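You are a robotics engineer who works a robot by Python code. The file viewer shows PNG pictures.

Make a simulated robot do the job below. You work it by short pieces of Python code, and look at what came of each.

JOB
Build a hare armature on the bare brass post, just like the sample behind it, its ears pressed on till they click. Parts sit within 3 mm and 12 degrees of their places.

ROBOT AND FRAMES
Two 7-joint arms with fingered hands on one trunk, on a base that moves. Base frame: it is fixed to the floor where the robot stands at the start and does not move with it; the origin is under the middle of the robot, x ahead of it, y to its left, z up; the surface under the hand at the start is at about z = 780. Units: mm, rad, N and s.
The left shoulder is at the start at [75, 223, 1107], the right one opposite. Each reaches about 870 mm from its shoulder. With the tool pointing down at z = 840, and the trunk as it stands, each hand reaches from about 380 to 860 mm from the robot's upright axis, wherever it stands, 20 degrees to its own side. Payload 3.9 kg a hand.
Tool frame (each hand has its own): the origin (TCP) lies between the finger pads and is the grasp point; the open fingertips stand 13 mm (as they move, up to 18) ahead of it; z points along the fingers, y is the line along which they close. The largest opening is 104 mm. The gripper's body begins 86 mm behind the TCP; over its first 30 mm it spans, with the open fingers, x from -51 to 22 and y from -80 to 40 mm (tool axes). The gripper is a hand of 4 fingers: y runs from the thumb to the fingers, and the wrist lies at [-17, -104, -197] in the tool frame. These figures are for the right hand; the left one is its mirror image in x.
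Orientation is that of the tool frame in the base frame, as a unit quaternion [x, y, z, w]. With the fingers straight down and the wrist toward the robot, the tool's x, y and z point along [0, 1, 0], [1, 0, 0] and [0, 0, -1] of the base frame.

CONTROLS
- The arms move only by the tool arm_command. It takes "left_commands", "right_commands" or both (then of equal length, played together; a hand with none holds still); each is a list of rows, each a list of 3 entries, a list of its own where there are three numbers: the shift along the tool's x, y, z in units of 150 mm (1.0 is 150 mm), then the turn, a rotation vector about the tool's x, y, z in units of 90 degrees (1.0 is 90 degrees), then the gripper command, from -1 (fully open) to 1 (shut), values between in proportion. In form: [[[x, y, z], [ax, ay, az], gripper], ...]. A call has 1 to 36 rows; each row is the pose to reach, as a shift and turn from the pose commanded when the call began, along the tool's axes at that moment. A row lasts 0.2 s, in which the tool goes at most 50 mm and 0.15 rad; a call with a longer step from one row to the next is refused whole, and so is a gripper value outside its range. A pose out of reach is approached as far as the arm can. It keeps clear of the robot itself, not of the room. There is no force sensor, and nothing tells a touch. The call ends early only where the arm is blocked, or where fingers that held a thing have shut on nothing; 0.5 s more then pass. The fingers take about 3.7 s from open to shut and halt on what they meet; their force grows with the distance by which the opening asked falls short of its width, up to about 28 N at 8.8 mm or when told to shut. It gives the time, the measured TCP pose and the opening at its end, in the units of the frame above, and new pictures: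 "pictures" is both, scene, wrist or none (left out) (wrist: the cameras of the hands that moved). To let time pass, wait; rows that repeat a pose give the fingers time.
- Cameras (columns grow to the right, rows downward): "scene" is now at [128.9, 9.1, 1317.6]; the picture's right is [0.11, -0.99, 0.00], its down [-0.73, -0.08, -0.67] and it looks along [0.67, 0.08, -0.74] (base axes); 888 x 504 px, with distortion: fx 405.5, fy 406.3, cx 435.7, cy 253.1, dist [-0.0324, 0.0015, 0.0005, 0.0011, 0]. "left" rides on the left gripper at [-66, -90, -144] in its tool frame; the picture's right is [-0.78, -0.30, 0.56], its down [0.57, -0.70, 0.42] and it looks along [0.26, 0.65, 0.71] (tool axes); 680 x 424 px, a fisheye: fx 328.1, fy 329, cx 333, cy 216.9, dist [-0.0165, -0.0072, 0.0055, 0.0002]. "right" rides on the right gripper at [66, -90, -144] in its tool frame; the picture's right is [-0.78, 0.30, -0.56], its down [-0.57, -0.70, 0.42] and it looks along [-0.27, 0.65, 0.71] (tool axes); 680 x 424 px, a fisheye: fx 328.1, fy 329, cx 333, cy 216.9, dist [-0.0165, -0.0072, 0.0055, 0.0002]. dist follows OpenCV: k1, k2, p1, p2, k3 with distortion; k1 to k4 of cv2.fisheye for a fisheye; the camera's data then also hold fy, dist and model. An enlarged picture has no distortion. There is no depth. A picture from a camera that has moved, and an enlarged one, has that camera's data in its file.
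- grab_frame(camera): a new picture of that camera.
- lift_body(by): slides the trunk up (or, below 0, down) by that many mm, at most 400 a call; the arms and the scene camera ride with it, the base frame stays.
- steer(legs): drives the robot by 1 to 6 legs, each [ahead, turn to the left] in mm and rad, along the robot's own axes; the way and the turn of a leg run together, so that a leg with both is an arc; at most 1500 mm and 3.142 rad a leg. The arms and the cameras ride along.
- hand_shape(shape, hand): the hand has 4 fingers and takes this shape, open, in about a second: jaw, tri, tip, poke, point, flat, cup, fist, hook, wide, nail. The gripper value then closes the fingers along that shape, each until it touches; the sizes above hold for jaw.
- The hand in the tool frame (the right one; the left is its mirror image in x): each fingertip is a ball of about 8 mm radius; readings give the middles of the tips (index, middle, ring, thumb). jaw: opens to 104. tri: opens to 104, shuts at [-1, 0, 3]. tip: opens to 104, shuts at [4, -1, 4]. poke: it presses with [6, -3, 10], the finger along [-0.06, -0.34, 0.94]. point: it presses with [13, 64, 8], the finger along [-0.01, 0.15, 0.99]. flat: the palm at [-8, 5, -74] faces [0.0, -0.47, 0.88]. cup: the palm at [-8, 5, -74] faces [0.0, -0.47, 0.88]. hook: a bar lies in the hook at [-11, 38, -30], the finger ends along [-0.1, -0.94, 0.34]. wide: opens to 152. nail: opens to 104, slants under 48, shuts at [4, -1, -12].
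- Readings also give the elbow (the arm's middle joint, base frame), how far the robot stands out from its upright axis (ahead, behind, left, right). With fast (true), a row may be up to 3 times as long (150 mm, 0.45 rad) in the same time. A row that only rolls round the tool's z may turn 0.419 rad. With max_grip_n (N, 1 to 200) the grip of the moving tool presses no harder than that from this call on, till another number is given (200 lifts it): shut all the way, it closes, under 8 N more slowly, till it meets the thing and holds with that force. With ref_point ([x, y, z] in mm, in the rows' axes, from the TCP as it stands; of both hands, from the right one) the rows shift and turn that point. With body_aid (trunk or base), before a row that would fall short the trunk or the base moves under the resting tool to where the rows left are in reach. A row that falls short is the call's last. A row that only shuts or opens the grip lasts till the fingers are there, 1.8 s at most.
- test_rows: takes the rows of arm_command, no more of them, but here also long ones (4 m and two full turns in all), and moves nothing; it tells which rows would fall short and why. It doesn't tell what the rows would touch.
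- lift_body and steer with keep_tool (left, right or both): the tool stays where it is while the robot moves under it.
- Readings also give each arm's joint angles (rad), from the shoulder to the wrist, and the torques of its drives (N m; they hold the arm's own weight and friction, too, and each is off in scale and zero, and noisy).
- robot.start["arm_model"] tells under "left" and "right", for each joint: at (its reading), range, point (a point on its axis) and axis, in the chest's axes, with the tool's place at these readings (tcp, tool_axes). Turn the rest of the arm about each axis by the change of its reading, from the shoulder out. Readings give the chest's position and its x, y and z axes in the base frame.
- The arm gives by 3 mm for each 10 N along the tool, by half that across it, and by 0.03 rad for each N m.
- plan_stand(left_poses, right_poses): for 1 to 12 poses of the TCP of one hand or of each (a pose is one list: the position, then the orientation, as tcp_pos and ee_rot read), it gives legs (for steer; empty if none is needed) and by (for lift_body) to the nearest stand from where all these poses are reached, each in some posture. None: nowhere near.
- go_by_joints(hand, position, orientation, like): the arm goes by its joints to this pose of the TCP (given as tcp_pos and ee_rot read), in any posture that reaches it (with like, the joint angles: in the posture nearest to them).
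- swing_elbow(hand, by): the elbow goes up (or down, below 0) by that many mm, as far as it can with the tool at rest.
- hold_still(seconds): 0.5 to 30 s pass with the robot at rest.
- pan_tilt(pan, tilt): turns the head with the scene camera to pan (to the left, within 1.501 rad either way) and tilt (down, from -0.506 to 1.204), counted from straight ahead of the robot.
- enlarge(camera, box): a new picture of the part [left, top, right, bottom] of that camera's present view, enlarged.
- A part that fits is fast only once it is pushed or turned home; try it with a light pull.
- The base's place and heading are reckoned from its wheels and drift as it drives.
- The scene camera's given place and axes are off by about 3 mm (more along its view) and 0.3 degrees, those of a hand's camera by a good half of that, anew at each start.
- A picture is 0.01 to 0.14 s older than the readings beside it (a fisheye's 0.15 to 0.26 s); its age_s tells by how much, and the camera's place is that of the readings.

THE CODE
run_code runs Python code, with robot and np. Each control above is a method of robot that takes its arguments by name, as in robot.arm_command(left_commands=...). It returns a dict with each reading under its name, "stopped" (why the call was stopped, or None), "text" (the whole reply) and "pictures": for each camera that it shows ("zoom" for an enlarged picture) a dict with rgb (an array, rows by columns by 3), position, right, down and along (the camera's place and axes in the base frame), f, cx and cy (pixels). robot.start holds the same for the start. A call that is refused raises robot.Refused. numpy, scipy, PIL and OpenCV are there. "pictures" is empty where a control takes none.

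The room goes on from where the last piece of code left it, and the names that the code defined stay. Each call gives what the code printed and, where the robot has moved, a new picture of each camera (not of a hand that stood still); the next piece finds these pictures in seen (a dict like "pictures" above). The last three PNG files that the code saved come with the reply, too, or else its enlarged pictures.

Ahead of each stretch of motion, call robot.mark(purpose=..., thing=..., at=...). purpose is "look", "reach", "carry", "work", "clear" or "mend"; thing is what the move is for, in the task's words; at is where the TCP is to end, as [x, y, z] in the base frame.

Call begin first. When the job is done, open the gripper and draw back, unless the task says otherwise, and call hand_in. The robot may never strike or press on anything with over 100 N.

Request:
begin()

```text
The code runs in /workdir/runs/start0.
time_s: 0.0
left_tcp_pos: [461.8, 391.6, 1048.7]
left_ee_rot: [0.707, 0.707, 0.0, 0.0]
left_finger_gap: 103.9
left_shape: jaw
left_fingertips: [[-11.7, 59.3, 2.1], [10.6, 60.9, 3.4], [35.5, 59.6, 0.1], [0.4, -60.1, 0.6]]
left_joint angles: [0.232, 0.97, 0.461, 2.29, 1.091, -1.904, 0.431]
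left_joint torques: [8.28, 10.0, 5.53, 1.41, -0.69, 0.71, 0.03]
left_elbow: [153.6, 466.3, 967.2]
right_tcp_pos: [504.3, -30.9, 1072.1]
right_ee_rot: [0.707, 0.707, -0.001, 0.0]
right_finger_gap: 103.7
right_shape: jaw
right_fingertips: [[11.9, 59.3, 3.1], [-10.1, 60.1, 4.2], [-35.2, 58.7, -0.6], [0.4, -60.0, 1.4]]
right_joint angles: [1.531, 0.983, -0.894, 1.878, -1.901, 1.682, -1.993]
right_joint torques: [13.59, 3.83, 8.4, -2.27, 0.06, -0.36, 0.09]
right_elbow: [330.7, -370.5, 1182.8]
trunk travel left (down, up): [-559.0, 381.0]
robot x, y, heading: [1.9, 3.9, 0.003]
stands out: [582.0, 235.0, 544.0, 442.0]
chest position: [-0.1, -0.7, 1105.1]
chest axes: [[1.0, 0.0, -0.0002], [0.0, 1.0, -0.0001], [0.0002, 0.0001, 1.0]]
head pan, tilt: [0.113, 0.831]
at 0 s; pictures: scene, right, left
```

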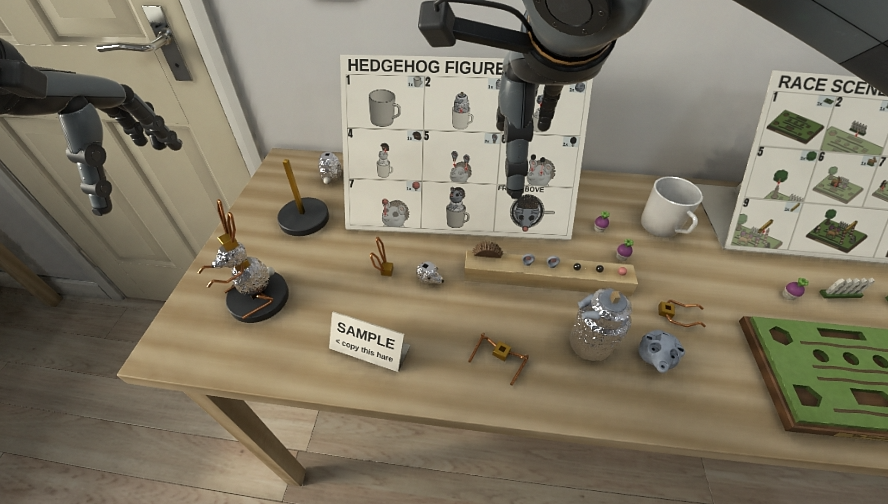

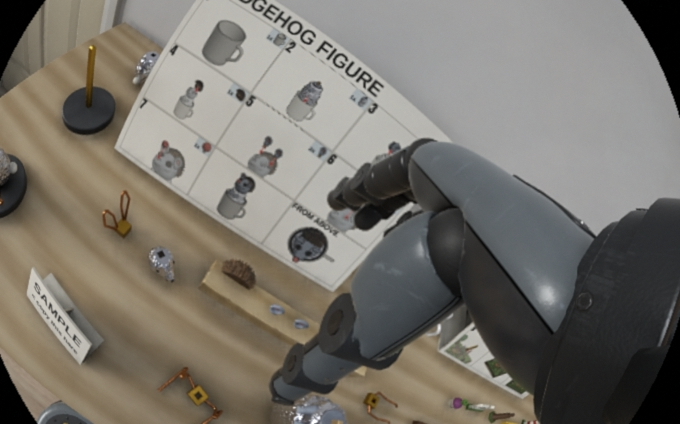

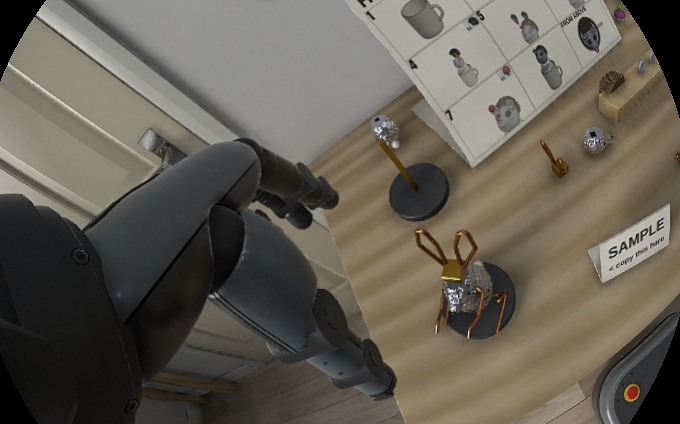

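```python
from PIL import Image
import cv2
print(robot.start.keys())
print(robot.start['arm_model'])
p=robot.start['pictures']['scene']
print({k:v for k,v in p.items() if k!='rgb'})
def sv(r,name):
    im=r['pictures']['zoom']; Image.fromarray(im['rgb']).save(name); return im
z1=sv(robot.enlarge(camera='scene',box=[170,185,320,335]),'a.png')
print({k:v for k,v in z1.items() if k!='rgb'}, z1['rgb'].shape)
z2=sv(robot.enlarge(camera='left',box=[400,215,540,355]),'b.png')
z3=sv(robot.enlarge(camera='scene',box=[255,135,375,255]),'c.png')
```

```text
dict_keys(['stopped', 'text', 'time_s', 'left_tcp_pos', 'left_ee_rot', 'left_finger_gap', 'left_shape', 'left_fingertips', 'left_joint angles', 'left_joint torques', 'left_elbow', 'right_tcp_pos', 'right_ee_rot', 'right_finger_gap', 'right_shape', 'right_fingertips', 'right_joint angles', 'right_joint torques', 'right_elbow', 'trunk travel left (down, up)', 'robot x, y, heading', 'stands out', 'chest position', 'chest axes', 'head pan, tilt', 'pictures', 'arm_model'])
{'left': {'at': [0.23248, 0.96988, 0.46024, 2.29057, 1.09031, -1.90415, 0.4311], 'range': [[-1.15192, 2.96706], [-0.40143, 2.56563], [-2.56563, 2.56563], [0.03491, 2.51327], [-2.86234, 2.86234], [-2.00713, 2.00713], [-3.00197, 3.00197]], 'point': [[69.8, 153.4, 0.1], [74.6, 222.8, 0.6], [90.2, 293.8, -46.7], [150.9, 465.2, -140.4], [224.1, 444.2, -56.9], [357.9, 408.6, 138.9], [391.0, 408.6, 95.0]], 'axis': [[0.0, -0.9553, -0.2956], [0.973, -0.0681, 0.2203], [-0.1808, -0.8186, 0.5452], [0.5605, -0.5412, -0.6268], [-0.4885, 0.3951, -0.778], [-0.3338, -0.9084, -0.2517], [-0.602, 0.0, 0.7985]], 'slides': [False, False, False, False, False, False, False], 'tcp': [462.4, 391.8, -57.6], 'tool_axes': [[0.0001, 1.0, 0.0001], [1.0, -0.0001, 0.0002], [0.0002, 0.0001, -1.0]]},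 'right': {'at': [1.53118, 0.98227, -0.89361, 1.87763, -1.90136, 1.68337, -1.99317], 'range': [[-1.15192, 2.96706], [-0.40143, 2.56563], [-2.56563, 2.56563], [0.03491, 2.51327], [-2.86234, 2.86234], [-2.00713, 2.00713], [-3.00197, 3.00197]], 'point': [[69.8, -153.6, 0.1], [90.3, -217.3, 18.9], [157.6, -270.4, 32.5], [330.0, -371.6, 76.3], [384.7, -283.3, 120.8], [399.5, -48.0, 164.6], [432.6, -48.0, 120.7]], 'axis': [[0.0, -0.9554, 0.2954], [-0.0395, -0.2952, -0.9546], [0.7755, -0.6115, 0.157], [-0.364, -0.2299, 0.9026], [0.2575, 0.9065, 0.3348], [-0.7284, 0.4097, -0.5491], [0.602, 0.0, -0.7985]], 'slides': [False, False, False, False, False, False, False], 'tcp': [504.0, -31.2, -31.9], 'tool_axes': [[-0.0002, 1.0, -0.0001], [1.0, 0.0002, 0.0002], [0.0002, -0.0001, -1.0]]}}
{'position': array([ 128.9,    9.1, 1317.6]), 'right': array([ 1.130e-01, -9.936e-01,  1.000e-04]), 'down': array([-0.7339, -0.0835, -0.6742]), 'along': array([ 0.6698,  0.0762, -0.7386]), 'f': 405.5, 'cx': 435.7, 'cy': 253.1, 'fy': 406.3, 'dist': array([-0.0324,  0.0015,  0.0005,  0.0011,  0.    ]), 'model': 'radial', 'age_s': 0.022}
{'position': array([ 128.9,    9.1, 1317.6]), 'right': array([ 1.130e-01, -9.936e-01,  1.000e-04]), 'down': array([-0.7339, -0.0835, -0.6742]), 'along': array([ 0.6698,  0.0762, -0.7386]), 'f': 1344.2, 'cx': 1084.5, 'cy': 229.2, 'age_s': 0.022} (505, 888, 3)
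at 0 s; pictures: a.png, b.png, c.png
```

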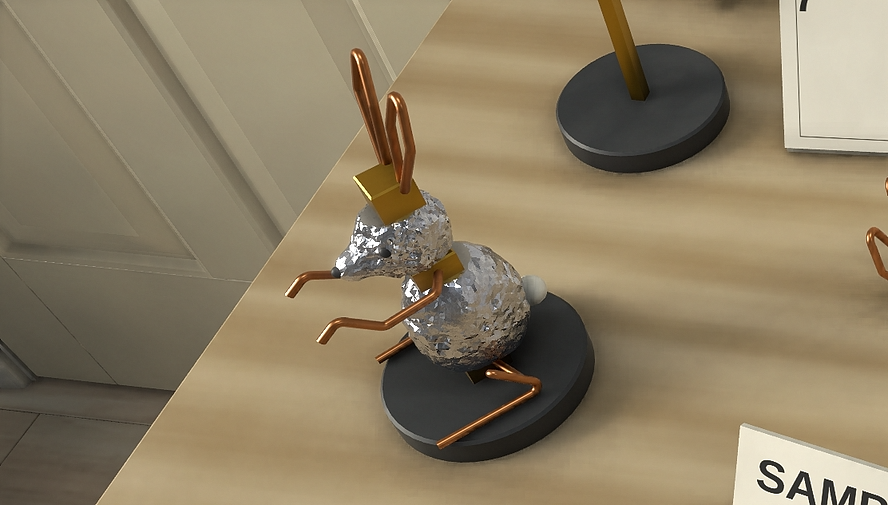

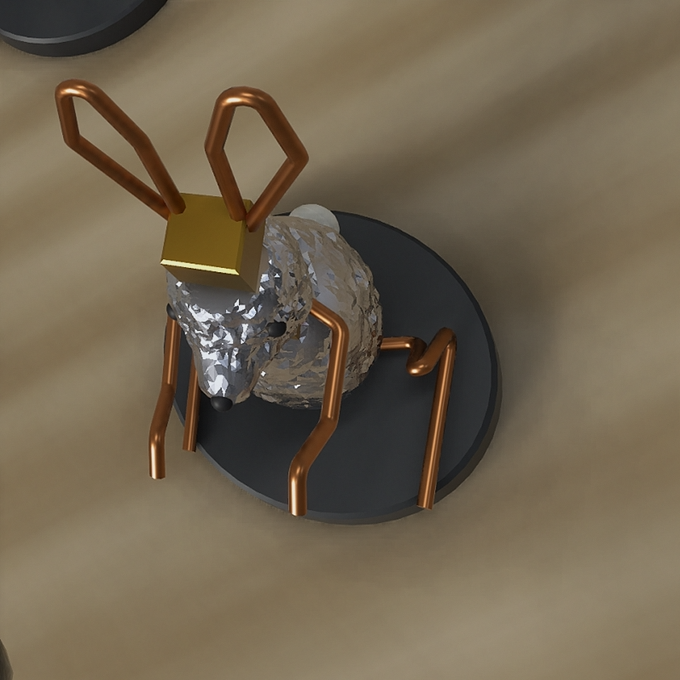

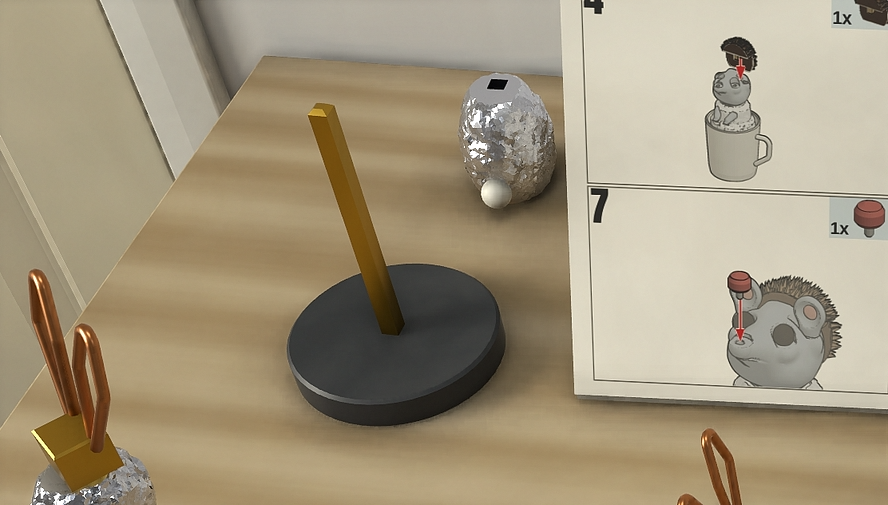

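```python
z4=sv(robot.enlarge(camera='scene',box=[350,225,470,295]),'a.png')
z5=sv(robot.enlarge(camera='scene',box=[450,320,560,390]),'b.png')
z6=sv(robot.enlarge(camera='scene',box=[630,280,740,345]),'c.png')
```

```text
at 0 s; pictures: a.png, b.png, c.png
```

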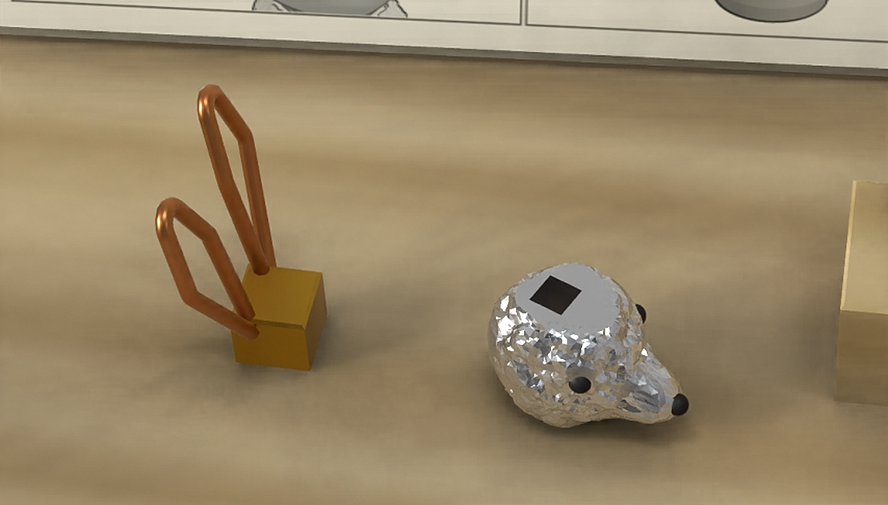

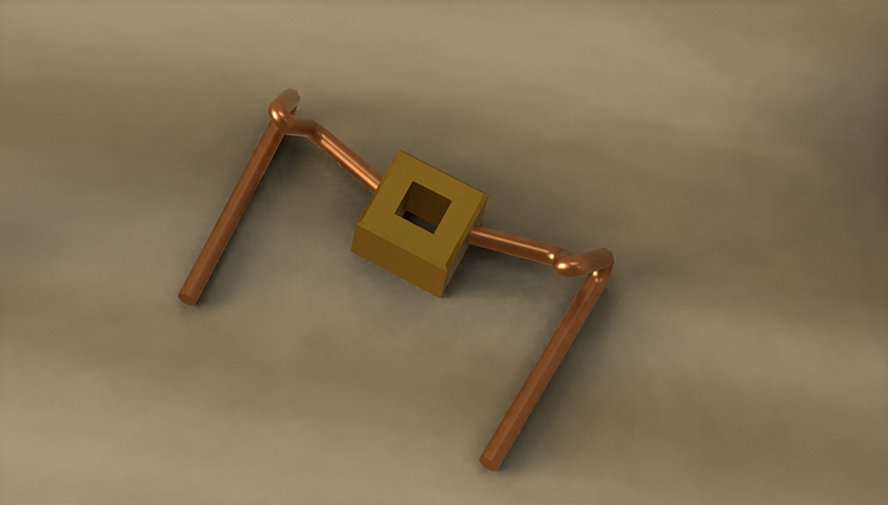

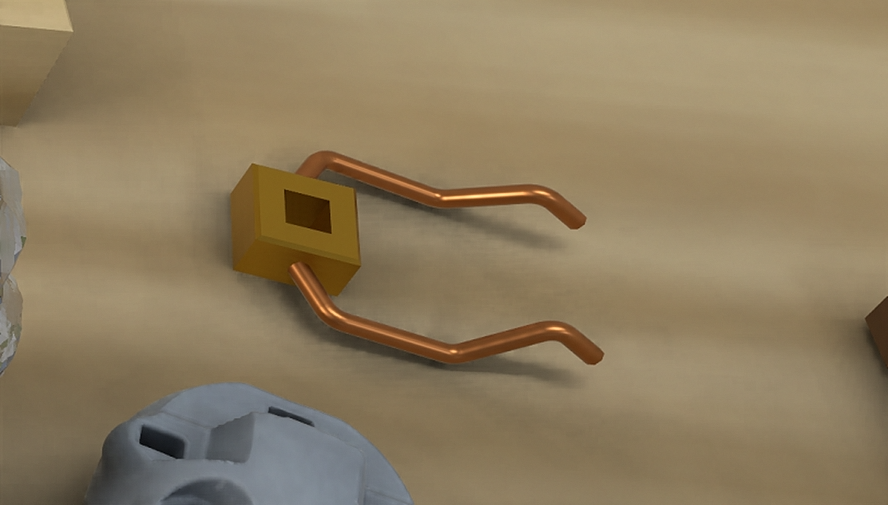

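```python
import pickle
def ray(im,u,v):
    if im.get('model')=='fisheye':
        K=np.array([[im['f'],0,im['cx']],[0,im['fy'],im['cy']],[0,0,1]])
        x,y=cv2.fisheye.undistortPoints(np.array([[[u,v]]],float),K,np.array(im['dist'],float)).ravel()
    elif 'dist' in im and im.get('model'):
        K=np.array([[im['f'],0,im['cx']],[0,im['fy'],im['cy']],[0,0,1]])
        x,y=cv2.undistortPoints(np.array([[[u,v]]],float),K,np.array(im['dist'],float)).ravel()
    else:
        x=(u-im['cx'])/im['f']; y=(v-im['cy'])/im.get('fy',im['f'])
    d=np.array(im['along'])+x*np.array(im['right'])+y*np.array(im['down'])
    return np.array(im['position'],float), d/np.linalg.norm(d)
def onz(im,u,v,z):
    o,d=ray(im,u,v); return o+d*(z-o[2])/d[2]
def tri(*obs):
    A=np.zeros((3,3));b=np.zeros(3);R=[]
    for im,u,v in obs:
        o,d=ray(im,u,v);M=np.eye(3)-np.outer(d,d);A+=M;b+=M@o;R.append((o,M))
    p=np.linalg.solve(A,b)
    return p,[round(float(np.linalg.norm(M@(p-o))),2) for o,M in R]
def proj(im,P):
    P=np.atleast_2d(np.array(P,float))-np.array(im['position'])
    X=np.c_[P@im['right'],P@im['down'],P@im['along']]
    if im.get('model')=='fisheye':
        K=np.array([[im['f'],0,im['cx']],[0,im['fy'],im['cy']],[0,0,1]])
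        return cv2.fisheye.projectPoints(X[None],np.zeros(3),np.zeros(3),K,np.array(im['dist'],float))[0][0]
    if im.get('model'):
        K=np.array([[im['f'],0,im['cx']],[0,im['fy'],im['cy']],[0,0,1]])
        return cv2.projectPoints(X,np.zeros(3),np.zeros(3),K,np.array(im['dist'],float))[0][:,0]
    return np.c_[im['cx']+im['f']*X[:,0]/X[:,2], im['cy']+im['f']*X[:,1]/X[:,2]]
np.set_printoptions(precision=2,suppress=True,linewidth=160)
print({k:v for k,v in robot.start['pictures']['left'].items() if k!='rgb'})
zl_post=sv(robot.enlarge(camera='left',box=[350,105,470,225]),'a.png')
zr_post=sv(robot.enlarge(camera='right',box=[50,30,170,150]),'b.png')
zl_eh=sv(robot.enlarge(camera='left',box=[525,105,625,205]),'c.png')
print({k:v for k,v in zl_post.items() if k!='rgb'})
```

```text
{'position': array([ 373.6,  326.8, 1191.7]), 'right': array([-0.3 , -0.78, -0.56]), 'down': array([-0.7 ,  0.57, -0.42]), 'along': array([ 0.65,  0.26, -0.71]), 'f': 328.1, 'cx': 333.0, 'cy': 216.9, 'fy': 329.0, 'dist': array([-0.02, -0.01,  0.01,  0.  ]), 'model': 'fisheye', 'age_s': 0.195}
{'position': array([ 373.6,  326.8, 1191.7]), 'right': array([-0.3 , -0.78, -0.56]), 'down': array([-0.7 ,  0.57, -0.42]), 'along': array([ 0.65,  0.26, -0.71]), 'f': 1641.9, 'cx': -85.2, 'cy': 630.0, 'age_s': 0.195}
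at 0 s; pictures: a.png, b.png, c.png
```

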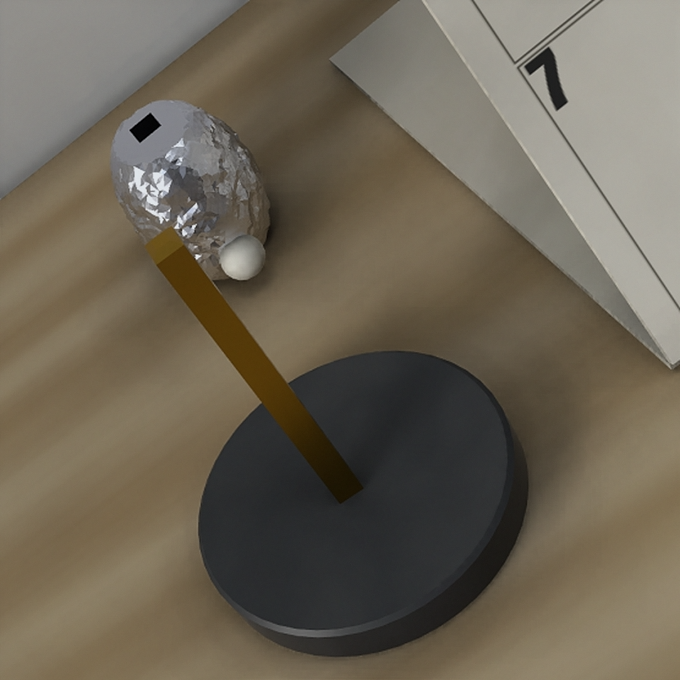

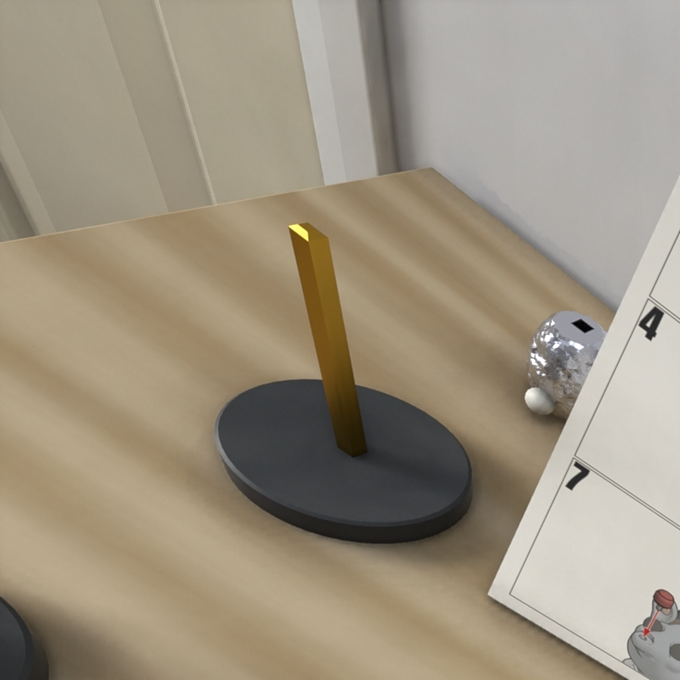

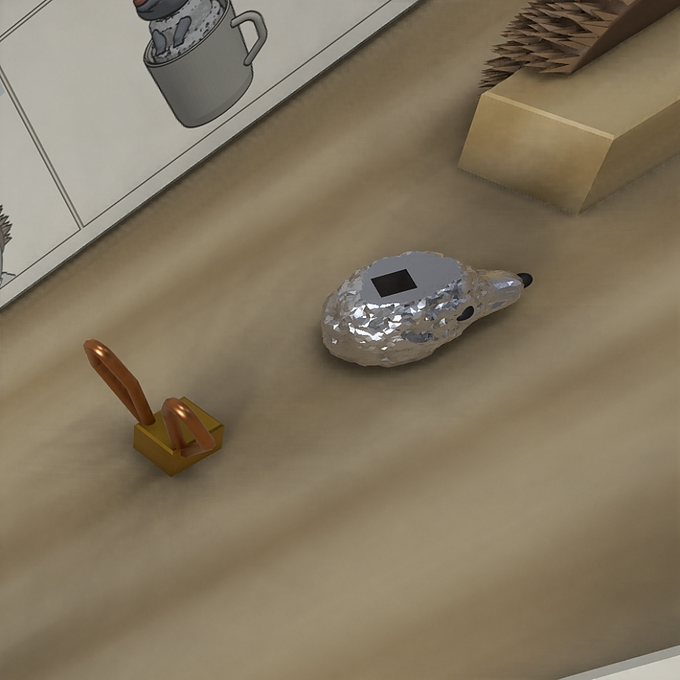

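```python
zr_eh=sv(robot.enlarge(camera='right',box=[85,180,195,290]),'a.png')
zr_hl=sv(robot.enlarge(camera='right',box=[145,340,245,424]),'b.png')
zr_fl=sv(robot.enlarge(camera='right',box=[335,350,425,424]),'c.png')
print('post top',tri((z3,322,109),(zl_post,164,245),(zr_post,306,231)))
print('body hole',tri((z3,497,84),(zl_post,145,127.5),(zr_post,583,325.5)))
print('body tail',tri((z3,496,194),(zl_post,242.5,257.5),(zr_post,538,401)))
```

```text
post top (array([676.41, 330.98, 916.3 ]), [1.74, 0.53, 1.29])
body hole (array([815.82, 315.71, 836.06]), [1.32, 0.45, 1.17])
body tail (array([781.86, 315.03, 794.33]), [1.81, 0.45, 1.41])
at 0 s; pictures: a.png, b.png, c.png
```

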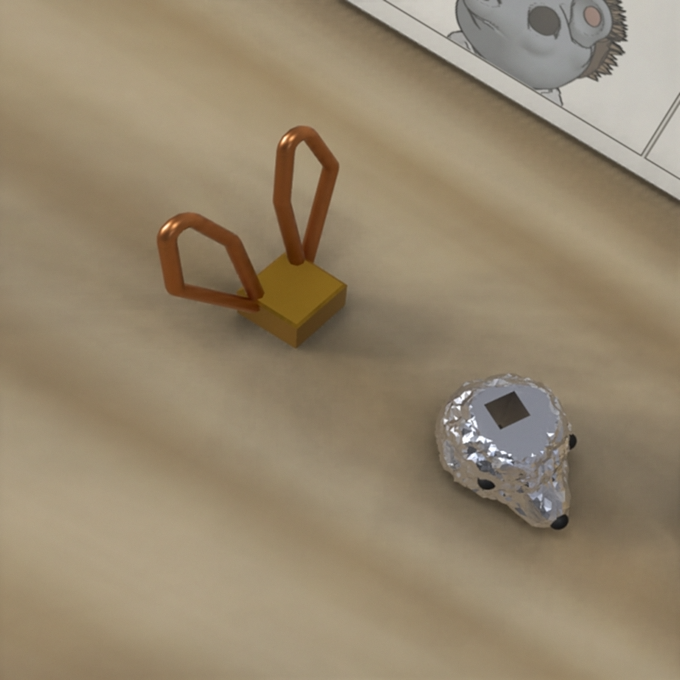

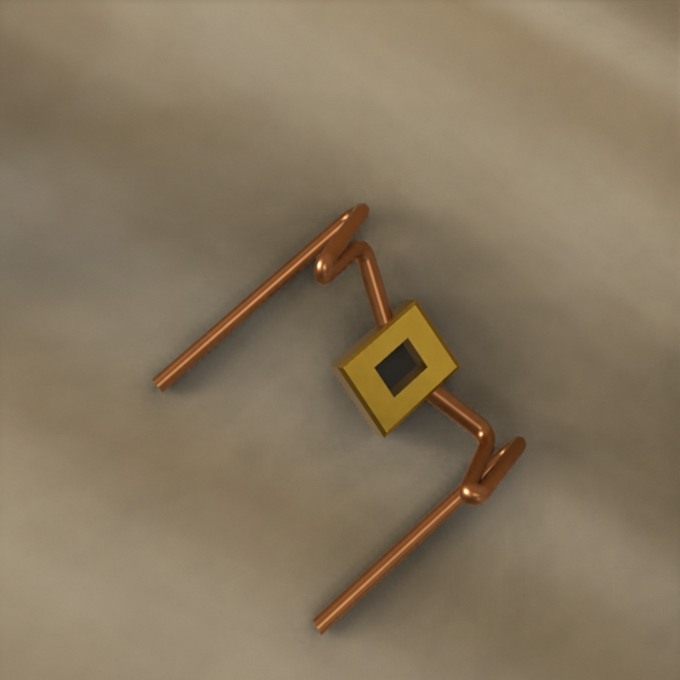

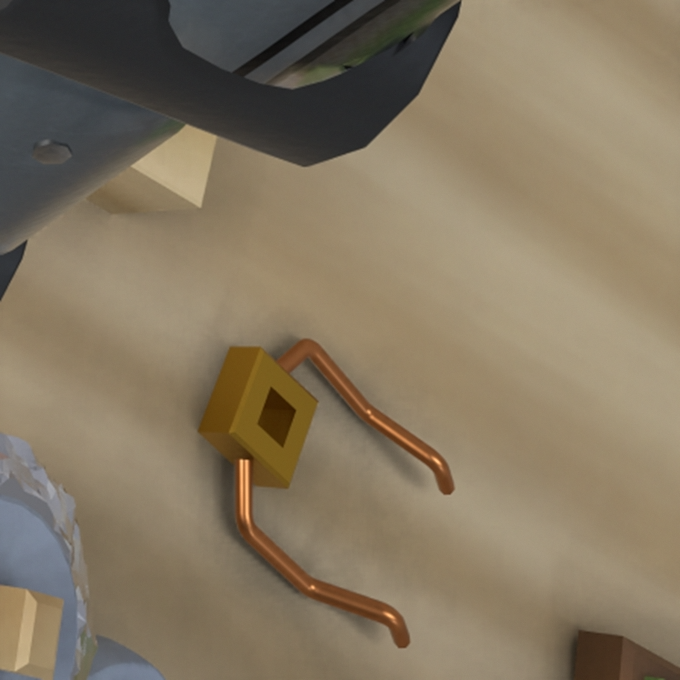

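```python
def T(name,*o):
    p,r=tri(*o); print(name,p,r); return p
# hind legs
T('HL hole c1',(z5,413,181),(zr_hl,406,339))
T('HL hole c2',(z5,452,201),(zr_hl,427,367))
T('HL hole c3',(z5,434,234),(zr_hl,395,396))
T('HL hole c4',(z5,394,213),(zr_hl,374,367))
T('HL top c1',(z5,401,151),(zr_hl,414,300))
T('HL top c2',(z5,487,194),(zr_hl,459,365))
T('HL top c3',(z5,445,268),(zr_hl,385,436))
T('HL top c4',(z5,357,224),(zr_hl,336,367))
T('HL toe1',(z5,187,298),(zr_hl,158,386))
T('HL toe2',(z5,489,464),(zr_hl,319,628))
T('HL knee1',(z5,280,113),(zr_hl,324,270))
T('HL knee2',(z5,567,266),(zr_hl,473,493))
T('HL heel1',(z5,290,97),(zr_hl,361,211))
T('HL heel2',(z5,605,257),(zr_hl,519,443))
# forelegs
T('FL hole c1',(z6,284,189),(zr_fl,271,387))
T('FL hole c2',(z6,330,200),(zr_fl,296,410))
T('FL hole c3',(z6,331,234),(zr_fl,283,447))
T('FL hole c4',(z6,286,223),(zr_fl,258,422))
T('FL top c1',(z6,253,164),(zr_fl,260,347))
T('FL top c2',(z6,356,189),(zr_fl,318,401))
T('FL top c3',(z6,360,265),(zr_fl,288,488))
T('FL top c4',(z6,255,240),(zr_fl,229,431))
T('FL bot c4',(z6,234,269),(zr_fl,198,431))
T('FL toe1',(z6,579,222),(zr_fl,447,489))
T('FL toe2',(z6,597,358),(zr_fl,403,642))
# head
T('H hole c1',(z4,551,275),(zr_eh,514,391),(zl_eh,407,269))
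T('H hole c2',(z4,581,290),(zr_eh,530,414),(zl_eh,417,287))
T('H hole c3',(z4,562,315),(zr_eh,500,429),(zl_eh,380,297))
T('H hole c4',(z4,530,300),(zr_eh,484,405),(zl_eh,371,278))
T('H nose',(z4,680,404),(zr_eh,560,521),(zl_eh,526,280))
T('H eyeR',(z4,580,385),(zr_eh,486,484),(zl_eh,465,313))
# ears
T('E top c2',(z4,323,272),(zr_eh,347,286))
T('E top c3',(z4,305,328),(zr_eh,296,324))
T('E bot c3',(z4,310,370),(zr_eh,297,347))
T('E ear far',(z4,210,94),(zr_eh,298,134),(zl_eh,94,348))
T('E ear near',(z4,168,208),(zr_eh,180,222),(zl_eh,175,406))
```

```text
HL hole c1 [436.74 -50.28 790.4 ] [1.34, 1.34]
HL hole c2 [433.43 -58.34 789.76] [1.26, 1.26]
HL hole c3 [425.87 -54.81 789.25] [1.21, 1.21]
HL hole c4 [429.29 -46.67 789.97] [1.22, 1.22]
HL top c1 [444.59 -47.85 788.35] [1.52, 1.52]
HL top c2 [436.4  -65.54 788.74] [1.27, 1.27]
HL top c3 [418.26 -57.06 789.86] [1.07, 1.07]
HL top c4 [426.48 -39.08 788.98] [1.52, 1.52]
HL toe1 [410.7   -6.41 780.95] [1.21, 1.21]
HL toe2 [382.61 -66.74 780.34] [0.97, 0.97]
HL knee1 [441.6  -22.15 803.61] [1.13, 1.13]
HL knee2 [414.92 -79.48 801.68] [0.81, 0.81]
HL heel1 [456.77 -25.09 785.35] [1.29, 1.29]
HL heel2 [427.24 -89.73 784.4 ] [1.25, 1.25]
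FL hole c1 [ 538.6  -311.41  789.28] [0.88, 0.88]
FL hole c2 [ 536.99 -320.22  788.94] [0.98, 0.98]
FL hole c3 [ 528.62 -318.43  788.64] [0.82, 0.82]
FL hole c4 [ 530.87 -310.39  788.08] [0.75, 0.75]
FL top c1 [ 545.7  -307.59  787.57] [0.99, 0.99]
FL top c2 [ 541.42 -327.15  787.73] [0.95, 0.95]
FL top c3 [ 521.6  -322.29  788.34] [0.89, 0.89]
FL top c4 [ 526.47 -303.46  787.2 ] [0.75, 0.75]
FL bot c4 [ 526.   -303.01  777.  ] [0.97, 0.97]
FL toe1 [ 538.29 -370.77  787.4 ] [0.94, 0.94]
FL toe2 [ 504.78 -363.59  787.37] [0.85, 0.85]
H hole c1 [560.16  77.29 816.8 ] [1.49, 3.28, 2.0]
H hole c2 [561.    71.58 806.35] [3.01, 2.53, 4.64]
H hole c3 [561.14  76.25 798.9 ] [2.27, 3.33, 2.37]
H hole c4 [560.01  82.11 810.36] [2.97, 2.85, 4.91]
H nose [545.81  46.47 790.45] [1.55, 1.59, 0.39]
H eyeR [542.99  69.05 798.  ] [1.42, 1.42, 0.31]
E top c2 [572.62 134.29 795.22] [1.52, 1.52]
E top c3 [556.48 136.17 793.66] [2.03, 2.03]
E bot c3 [556.   135.63 778.53] [1.51, 1.51]
E ear far [584.76 159.71 839.65] [1.83, 1.6, 0.46]
E ear near [549.   161.3  840.13] [1.67, 1.53, 0.27]
at 0 s; pictures: none, as the robot has not moved
```

```python
def zoom(cam,P,half,name=None,ref=None):
    im=ref or robot.grab_frame(camera=cam)['pictures'][cam]
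    u,v=proj(im,P)[0]
    H,W=im['rgb'].shape[:2]
    hw=half*(W/H if cam=='scene' else 1)
    box=[max(0,u-hw),max(0,v-half),min(W,u+hw),min(H,v+half)]
    r=robot.enlarge(camera=cam,box=[int(round(b)) for b in box]); z=r['pictures']['zoom']
    if name: Image.fromarray(z['rgb']).save(name)
    return z
PT=np.array([676.4,331,916.3])
zs_pt=zoom('scene',PT,12,'a.png'); zl_pt=zoom('left',PT,14,'b.png'); zr_pt=zoom('right',PT,12,'c.png')
for z in (zs_pt,zl_pt,zr_pt): print(z['f'],z['cx'],z['cy'],z['rgb'].shape)
```

```text
5982.5 2685.6 1634.1 (505, 888, 3)
2536.7 -51.1 934.9 (680, 680, 3)
2536.7 3016.8 2220.6 (680, 680, 3)
at 0 s; pictures: a.png, b.png, c.png
```

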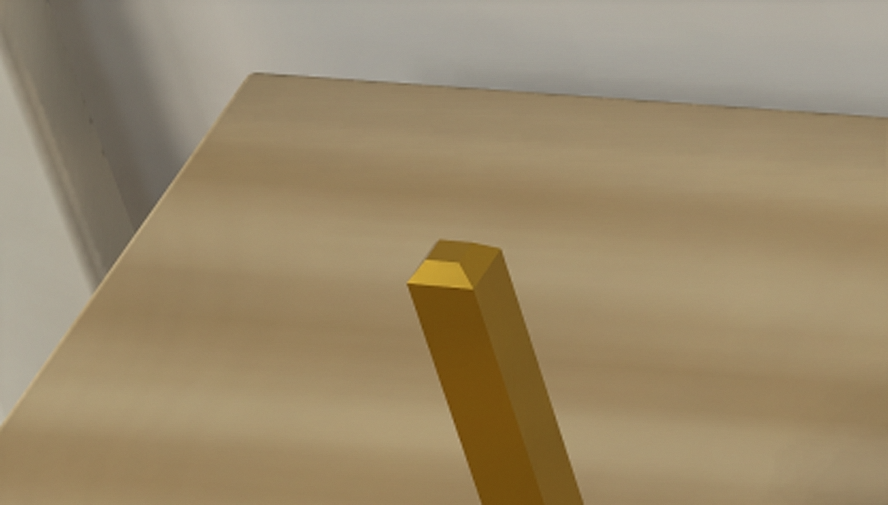

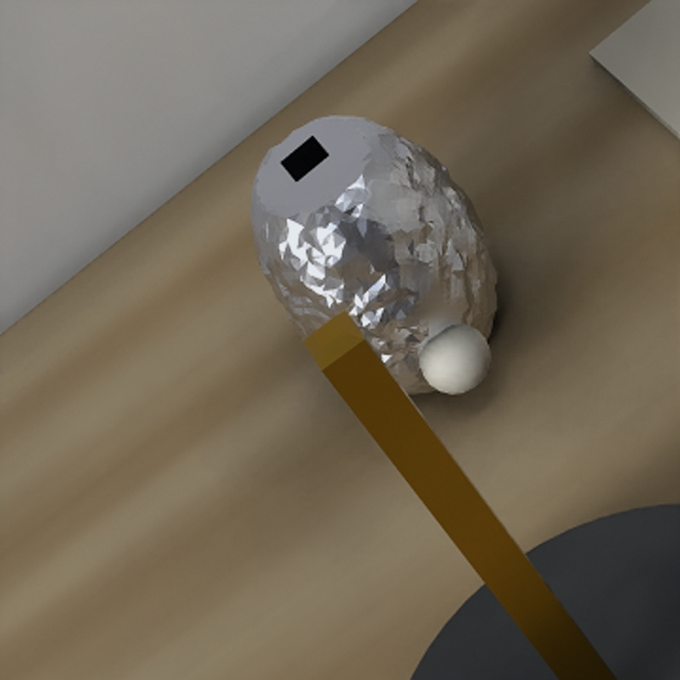

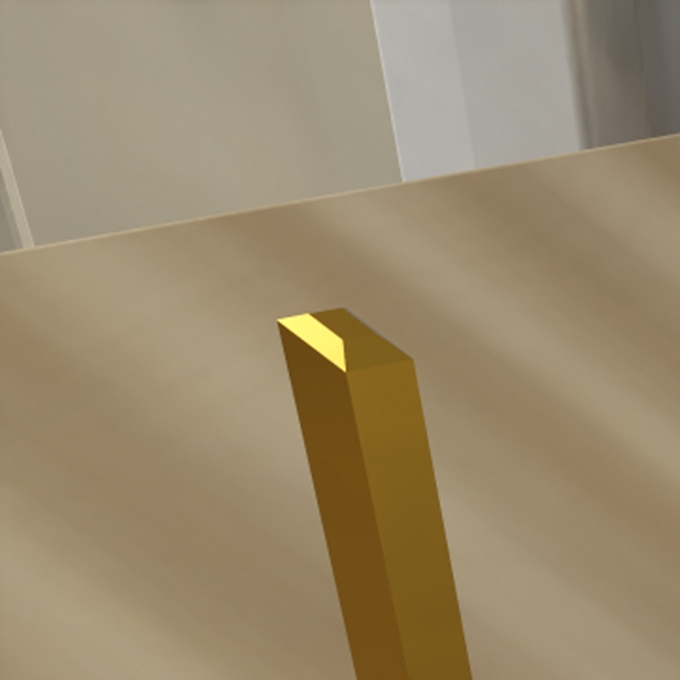

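```python
from scipy.optimize import least_squares
from scipy.spatial.transform import Rotation as Rot
for z in (z1,z3,z4,z5,z6,zs_pt): z['cam']='scene'
for z in (z2,zl_post,zl_eh,zl_pt): z['cam']='left'
for z in (zr_post,zr_eh,zr_hl,zr_fl,zr_pt): z['cam']='right'
OBS={
'post nl':[(zs_pt,407,284),(zl_pt,323,371.5),(zr_pt,276.5,320.5)],
'post nr':[(zs_pt,474,290),(zl_pt,365,340.5),(zr_pt,346,372)],
'post fr':[(zs_pt,502,249.5),(zl_pt,346,311),(zr_pt,414,359.5)],
'body h nl':[(zl_pt,297,182)],
'body hole':[(z3,497,84),(zl_pt,304.7,158.7),(zr_post,583,325.5)],
'body tail':[(z3,496,194),(zl_pt,454.5,358.5),(zr_post,538,401)],
'HL h1':[(z5,413,181),(zr_hl,406,339)],'HL h2':[(z5,452,201),(zr_hl,427,367)],'HL h3':[(z5,434,234),(zr_hl,395,396)],'HL h4':[(z5,394,213),(zr_hl,374,367)],
'HL toe1':[(z5,187,298),(zr_hl,158,386)],'HL toe2':[(z5,489,464),(zr_hl,319,628)],
'FL h1':[(z6,284,189),(zr_fl,271,387)],'FL h2':[(z6,330,200),(zr_fl,296,410)],'FL h3':[(z6,331,234),(zr_fl,283,447)],'FL h4':[(z6,286,223),(zr_fl,258,422)],
'FL bot':[(z6,234,269),(zr_fl,198,431)],
'FL toe1':[(z6,579,222),(zr_fl,447,489)],'FL toe2':[(z6,597,358),(zr_fl,403,642)],
'H h1':[(z4,551,275),(zr_eh,514,391),(zl_eh,371,278)],
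'H h2':[(z4,581,290),(zr_eh,530,414),(zl_eh,407,269)],
'H h3':[(z4,562,315),(zr_eh,500,429),(zl_eh,417,287)],
'H h4':[(z4,530,300),(zr_eh,484,405),(zl_eh,380,297)],
'H nose':[(z4,680,404),(zr_eh,560,521),(zl_eh,526,280)],
'E far':[(z4,210,94),(zr_eh,298,134),(zl_eh,94,348)],
'E near':[(z4,168,208),(zr_eh,180,222),(zl_eh,175,406)],
'E bot':[(z4,310,370),(zr_eh,297,347)],
'table corner':[(zs_pt,251,73),(zr_post,432,168)],
'card corner':[(z3,574,395),(zl_post,673,367),(zr_post,488,594)],
}
OBS={k:v for k,v in OBS.items() if len(v)>1}
def corr(im,c):
    R=np.c_[im['right'],im['down'],im['along']]
    U,_,Vt=np.linalg.svd(R);R=U@Vt
    R2=R@Rot.from_rotvec(c[3:]).as_matrix()
    o=dict(im); o['position']=np.array(im['position'])+R@c[:3]; o['right'],o['down'],o['along']=R2.T
    return o
cams=['scene','left','right']
SIG={'scene':np.r_[2.5,2.5,4,[np.radians(.25)]*3],'left':np.r_[1.4,1.4,2,[np.radians(.15)]*3],'right':np.r_[1.4,1.4,2,[np.radians(.15)]*3]}
def bundle(OBS):
    names=list(OBS); P0=np.array([tri(*OBS[n])[0] for n in names])
    def res(x):
        C={c:x[6*i:6*i+6]*SIG[c] for i,c in enumerate(cams)}; P=x[18:].reshape(-1,3); r=list(x[:18])
        for n,p in zip(names,P):
            for im,u,v in OBS[n]:
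                q=proj(corr(im,C[im['cam']]),p)[0]
                dep=(p-im['position'])@im['along']
                r+=list((q-[u,v])*dep/im['f']/0.3)
        return np.array(r)
    s=least_squares(res,np.r_[np.zeros(18),P0.ravel()])
    return {c:s.x[6*i:6*i+6]*SIG[c] for i,c in enumerate(cams)},dict(zip(names,s.x[18:].reshape(-1,3))),s
CC,PP,s=bundle(OBS)
print(s.x[:18],np.std(s.fun[18:])*.3)
for k,v in PP.items(): print(k,v)
```

```text
[-0.45 -0.93  0.18 -0.61 -0.25  0.27 -0.23  0.1  -0.36 -0.15 -0.15 -0.49 -0.    0.69  0.42  0.17  0.53  0.38] 0.1362231616574571
post nl [674.36 336.11 914.62]
post nr [674.28 328.22 914.49]
post fr [682.39 327.9  914.43]
body hole [817.81 316.54 834.57]
body tail [783.53 315.8  793.02]
HL h1 [436.81 -49.4  791.95]
HL h2 [433.52 -57.41 791.31]
HL h3 [426.03 -53.91 790.73]
HL h4 [429.44 -45.81 791.44]
HL toe1 [411.06  -5.74 781.99]
HL toe2 [383.05 -65.82 781.5 ]
FL h1 [ 537.3  -308.42  792.04]
FL h2 [ 535.73 -317.23  791.64]
FL h3 [ 527.43 -315.44  791.34]
FL h4 [ 529.65 -307.42  790.83]
FL bot [ 524.92 -300.24  779.62]
FL toe1 [ 537.01 -367.45  790.04]
FL toe2 [ 503.86 -360.49  789.79]
H h1 [566.2   79.04 809.07]
H h2 [562.32  71.46 809.25]
H h3 [554.82  75.08 808.8 ]
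H h4 [558.74  82.87 808.45]
H nose [545.56  46.84 791.65]
E far [584.86 159.87 839.95]
E near [549.09 161.47 840.53]
E bot [556.56 136.08 778.19]
table corner [911.83 492.96 776.94]
card corner [656.73 242.86 783.08]
at 0 s; pictures: none, as the robot has not moved
```

```python
def cz(im): return corr(im,CC[im['cam']])
def TC(name,*o):
    p,r=tri(*[(cz(i),u,v) for i,u,v in o]); print(name,p,r); return p
TC('S nose',(z1,336,272),(z2,221,403))
TC('S eye',(z1,385,252),(z2,276,328))
TC('S paw near',(z1,322,341),(z2,297,512))
TC('S paw far',(z1,290,294),(z2,157,475))
TC('S toe near',(z1,441,445),(z2,426,505))
TC('S toe far',(z1,378,359),(z2,190,448))
TC('S ear near',(z1,394,97),(z2,240,96))
TC('S ear far',(z1,357,54),(z2,74,89))
TC('S tail',(z1,533,290),(z2,314,228))
TC('S cap fr-near',(z1,372,199),(z2,238,272))
TC('S cap fr-far',(z1,354,177),(z2,162,263))
# disc rim of the bare post
pts=[(199,530),(240,610),(330,630),(430,590),(495,510),(507,450),(480,385),(400,351),(300,378),(230,440)]
Q=np.array([onz(cz(zl_post),u,v,791) for u,v in pts])
f=least_squares(lambda x:np.hypot(Q[:,0]-x[0],Q[:,1]-x[1])-x[2],[678,332,40]);print(f.x,f.fun)
TC('post foot nl',(z3,382,333),(zl_post,341,504),(zr_post,337,448))
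TC('post foot nr',(z3,399,335),(zl_post,362,489),(zr_post,354,457))
print('card back foot',onz(cz(zl_post),330,62,779))
S0=robot.start['pictures']['scene'];S0['cam']='scene'
for n,(u,v) in dict(tabFL=(118,376),tabF=(700,445),tabBL=(272,149),cardR=(572,239),samp1=(329,352),samp2=(399,372),samp3=(410,346),hedgebody=(592,345),hedgehead=(660,355),strip1=(466,279),strip2=(634,293)).items(): print(n,onz(cz(S0),u,v,779))
zs_s=zoom('scene',[490,340,850],45,'a.png');zs_s['cam']='scene'
zs_b=zoom('scene',[812,316,810],24,'b.png');zs_b['cam']='scene'
```

```text
S nose [460.19 365.62 887.98] [0.15, 0.15]
S eye [466.77 343.93 896.03] [0.12, 0.12]
S paw near [434.55 365.39 873.3 ] [0.19, 0.19]
S paw far [456.69 391.06 873.84] [0.2, 0.2]
S toe near [435.89 342.55 796.95] [0.13, 0.13]
S toe far [478.59 392.84 798.31] [0.08, 0.08]
S ear near [486.18 320.1  968.42] [0.42, 0.42]
S ear far [509.31 347.02 967.86] [0.27, 0.27]
S tail [511.28 321.69 820.34] [0.21, 0.21]
S cap fr-near [473.59 342.51 921.31] [0.16, 0.16]
S cap fr-far [484.72 355.94 921.19] [0.03, 0.03]
[681.45 332.52  47.04] [ 0.36  0.69 -0.1  -0.59 -0.34  0.14  0.53  0.53 -0.68 -0.55]
post foot nl [674.45 336.05 794.95] [0.37, 0.16, 0.33]
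post foot nr [675.73 328.89 793.74] [0.14, 0.3, 0.28]
card back foot [850.28 251.17 779.  ]
tabFL [329.79 494.89 779.  ]
tabF [ 327.9  -304.86  779.  ]
tabBL [905.18 490.26 779.  ]
cardR [ 681.1  -181.31  779.  ]
samp1 [404.29 201.19 779.  ]
samp2 [385.13  92.82 779.  ]
samp3 [427.91  83.63 779.  ]
hedgebody [ 459.54 -186.72  779.  ]
hedgehead [ 453.3  -284.91  779.  ]
strip1 [564.46   8.75 779.  ]
strip2 [ 565.75 -270.29  779.  ]
at 0 s; pictures: a.png, b.png
```

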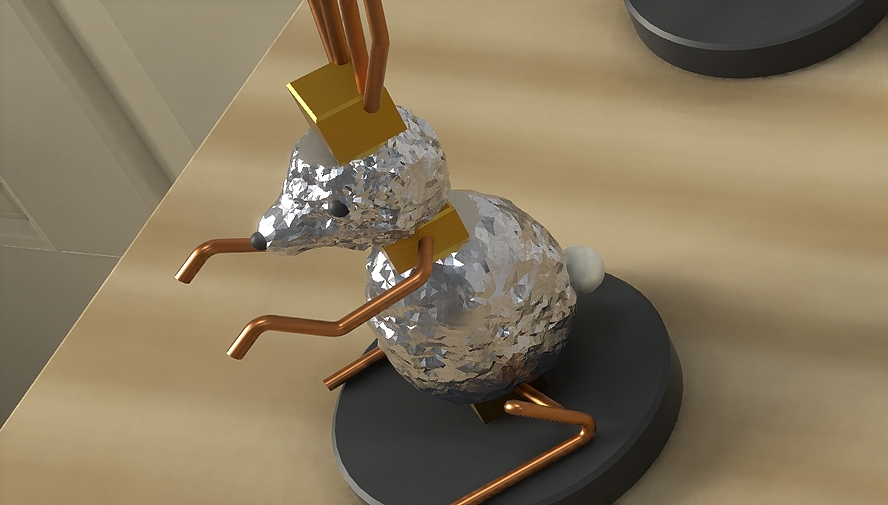

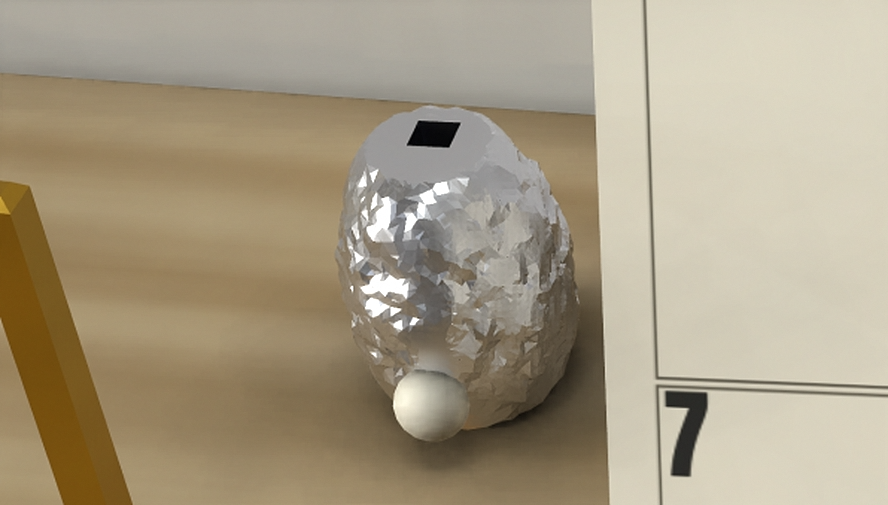

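```python
L0=robot.start['pictures']['left'];L0['cam']='left';R0=robot.start['pictures']['right'];R0['cam']='right'
for n,im in (('a',L0),('b',R0),('c',S0)):
    Image.fromarray(im['rgb']).resize((im['rgb'].shape[1]*2,im['rgb'].shape[0]*2),Image.BICUBIC).save(n+'.png')
def Rtool(yaw,tilt=0,pitch=0):
    # tool y heading = yaw (deg); tilt about the tool's y; pitch about the tool's x
    a=np.radians(yaw); y=np.array([np.cos(a),np.sin(a),0]); z=np.array([0,0,-1.]); x=np.cross(y,z)
    return np.c_[x,y,z]@Rot.from_euler('y',tilt,degrees=True).as_matrix()@Rot.from_euler('x',pitch,degrees=True).as_matrix()
def pose(p,R): return [float(v) for v in p]+[float(v) for v in Rot.from_matrix(R).as_quat()]
print(robot.plan_stand(left_poses=[pose([815,316,815],Rtool(-90)),pose([678,332,960],Rtool(90)),pose([431,-52,790],Rtool(-25))])['text'])
```

```text
legs: [[0.0, 0.244], [309.2, 0.0], [0.0, -0.244]]
by: 100.0
at 0 s; pictures: scene, a.png, b.png, c.png
```

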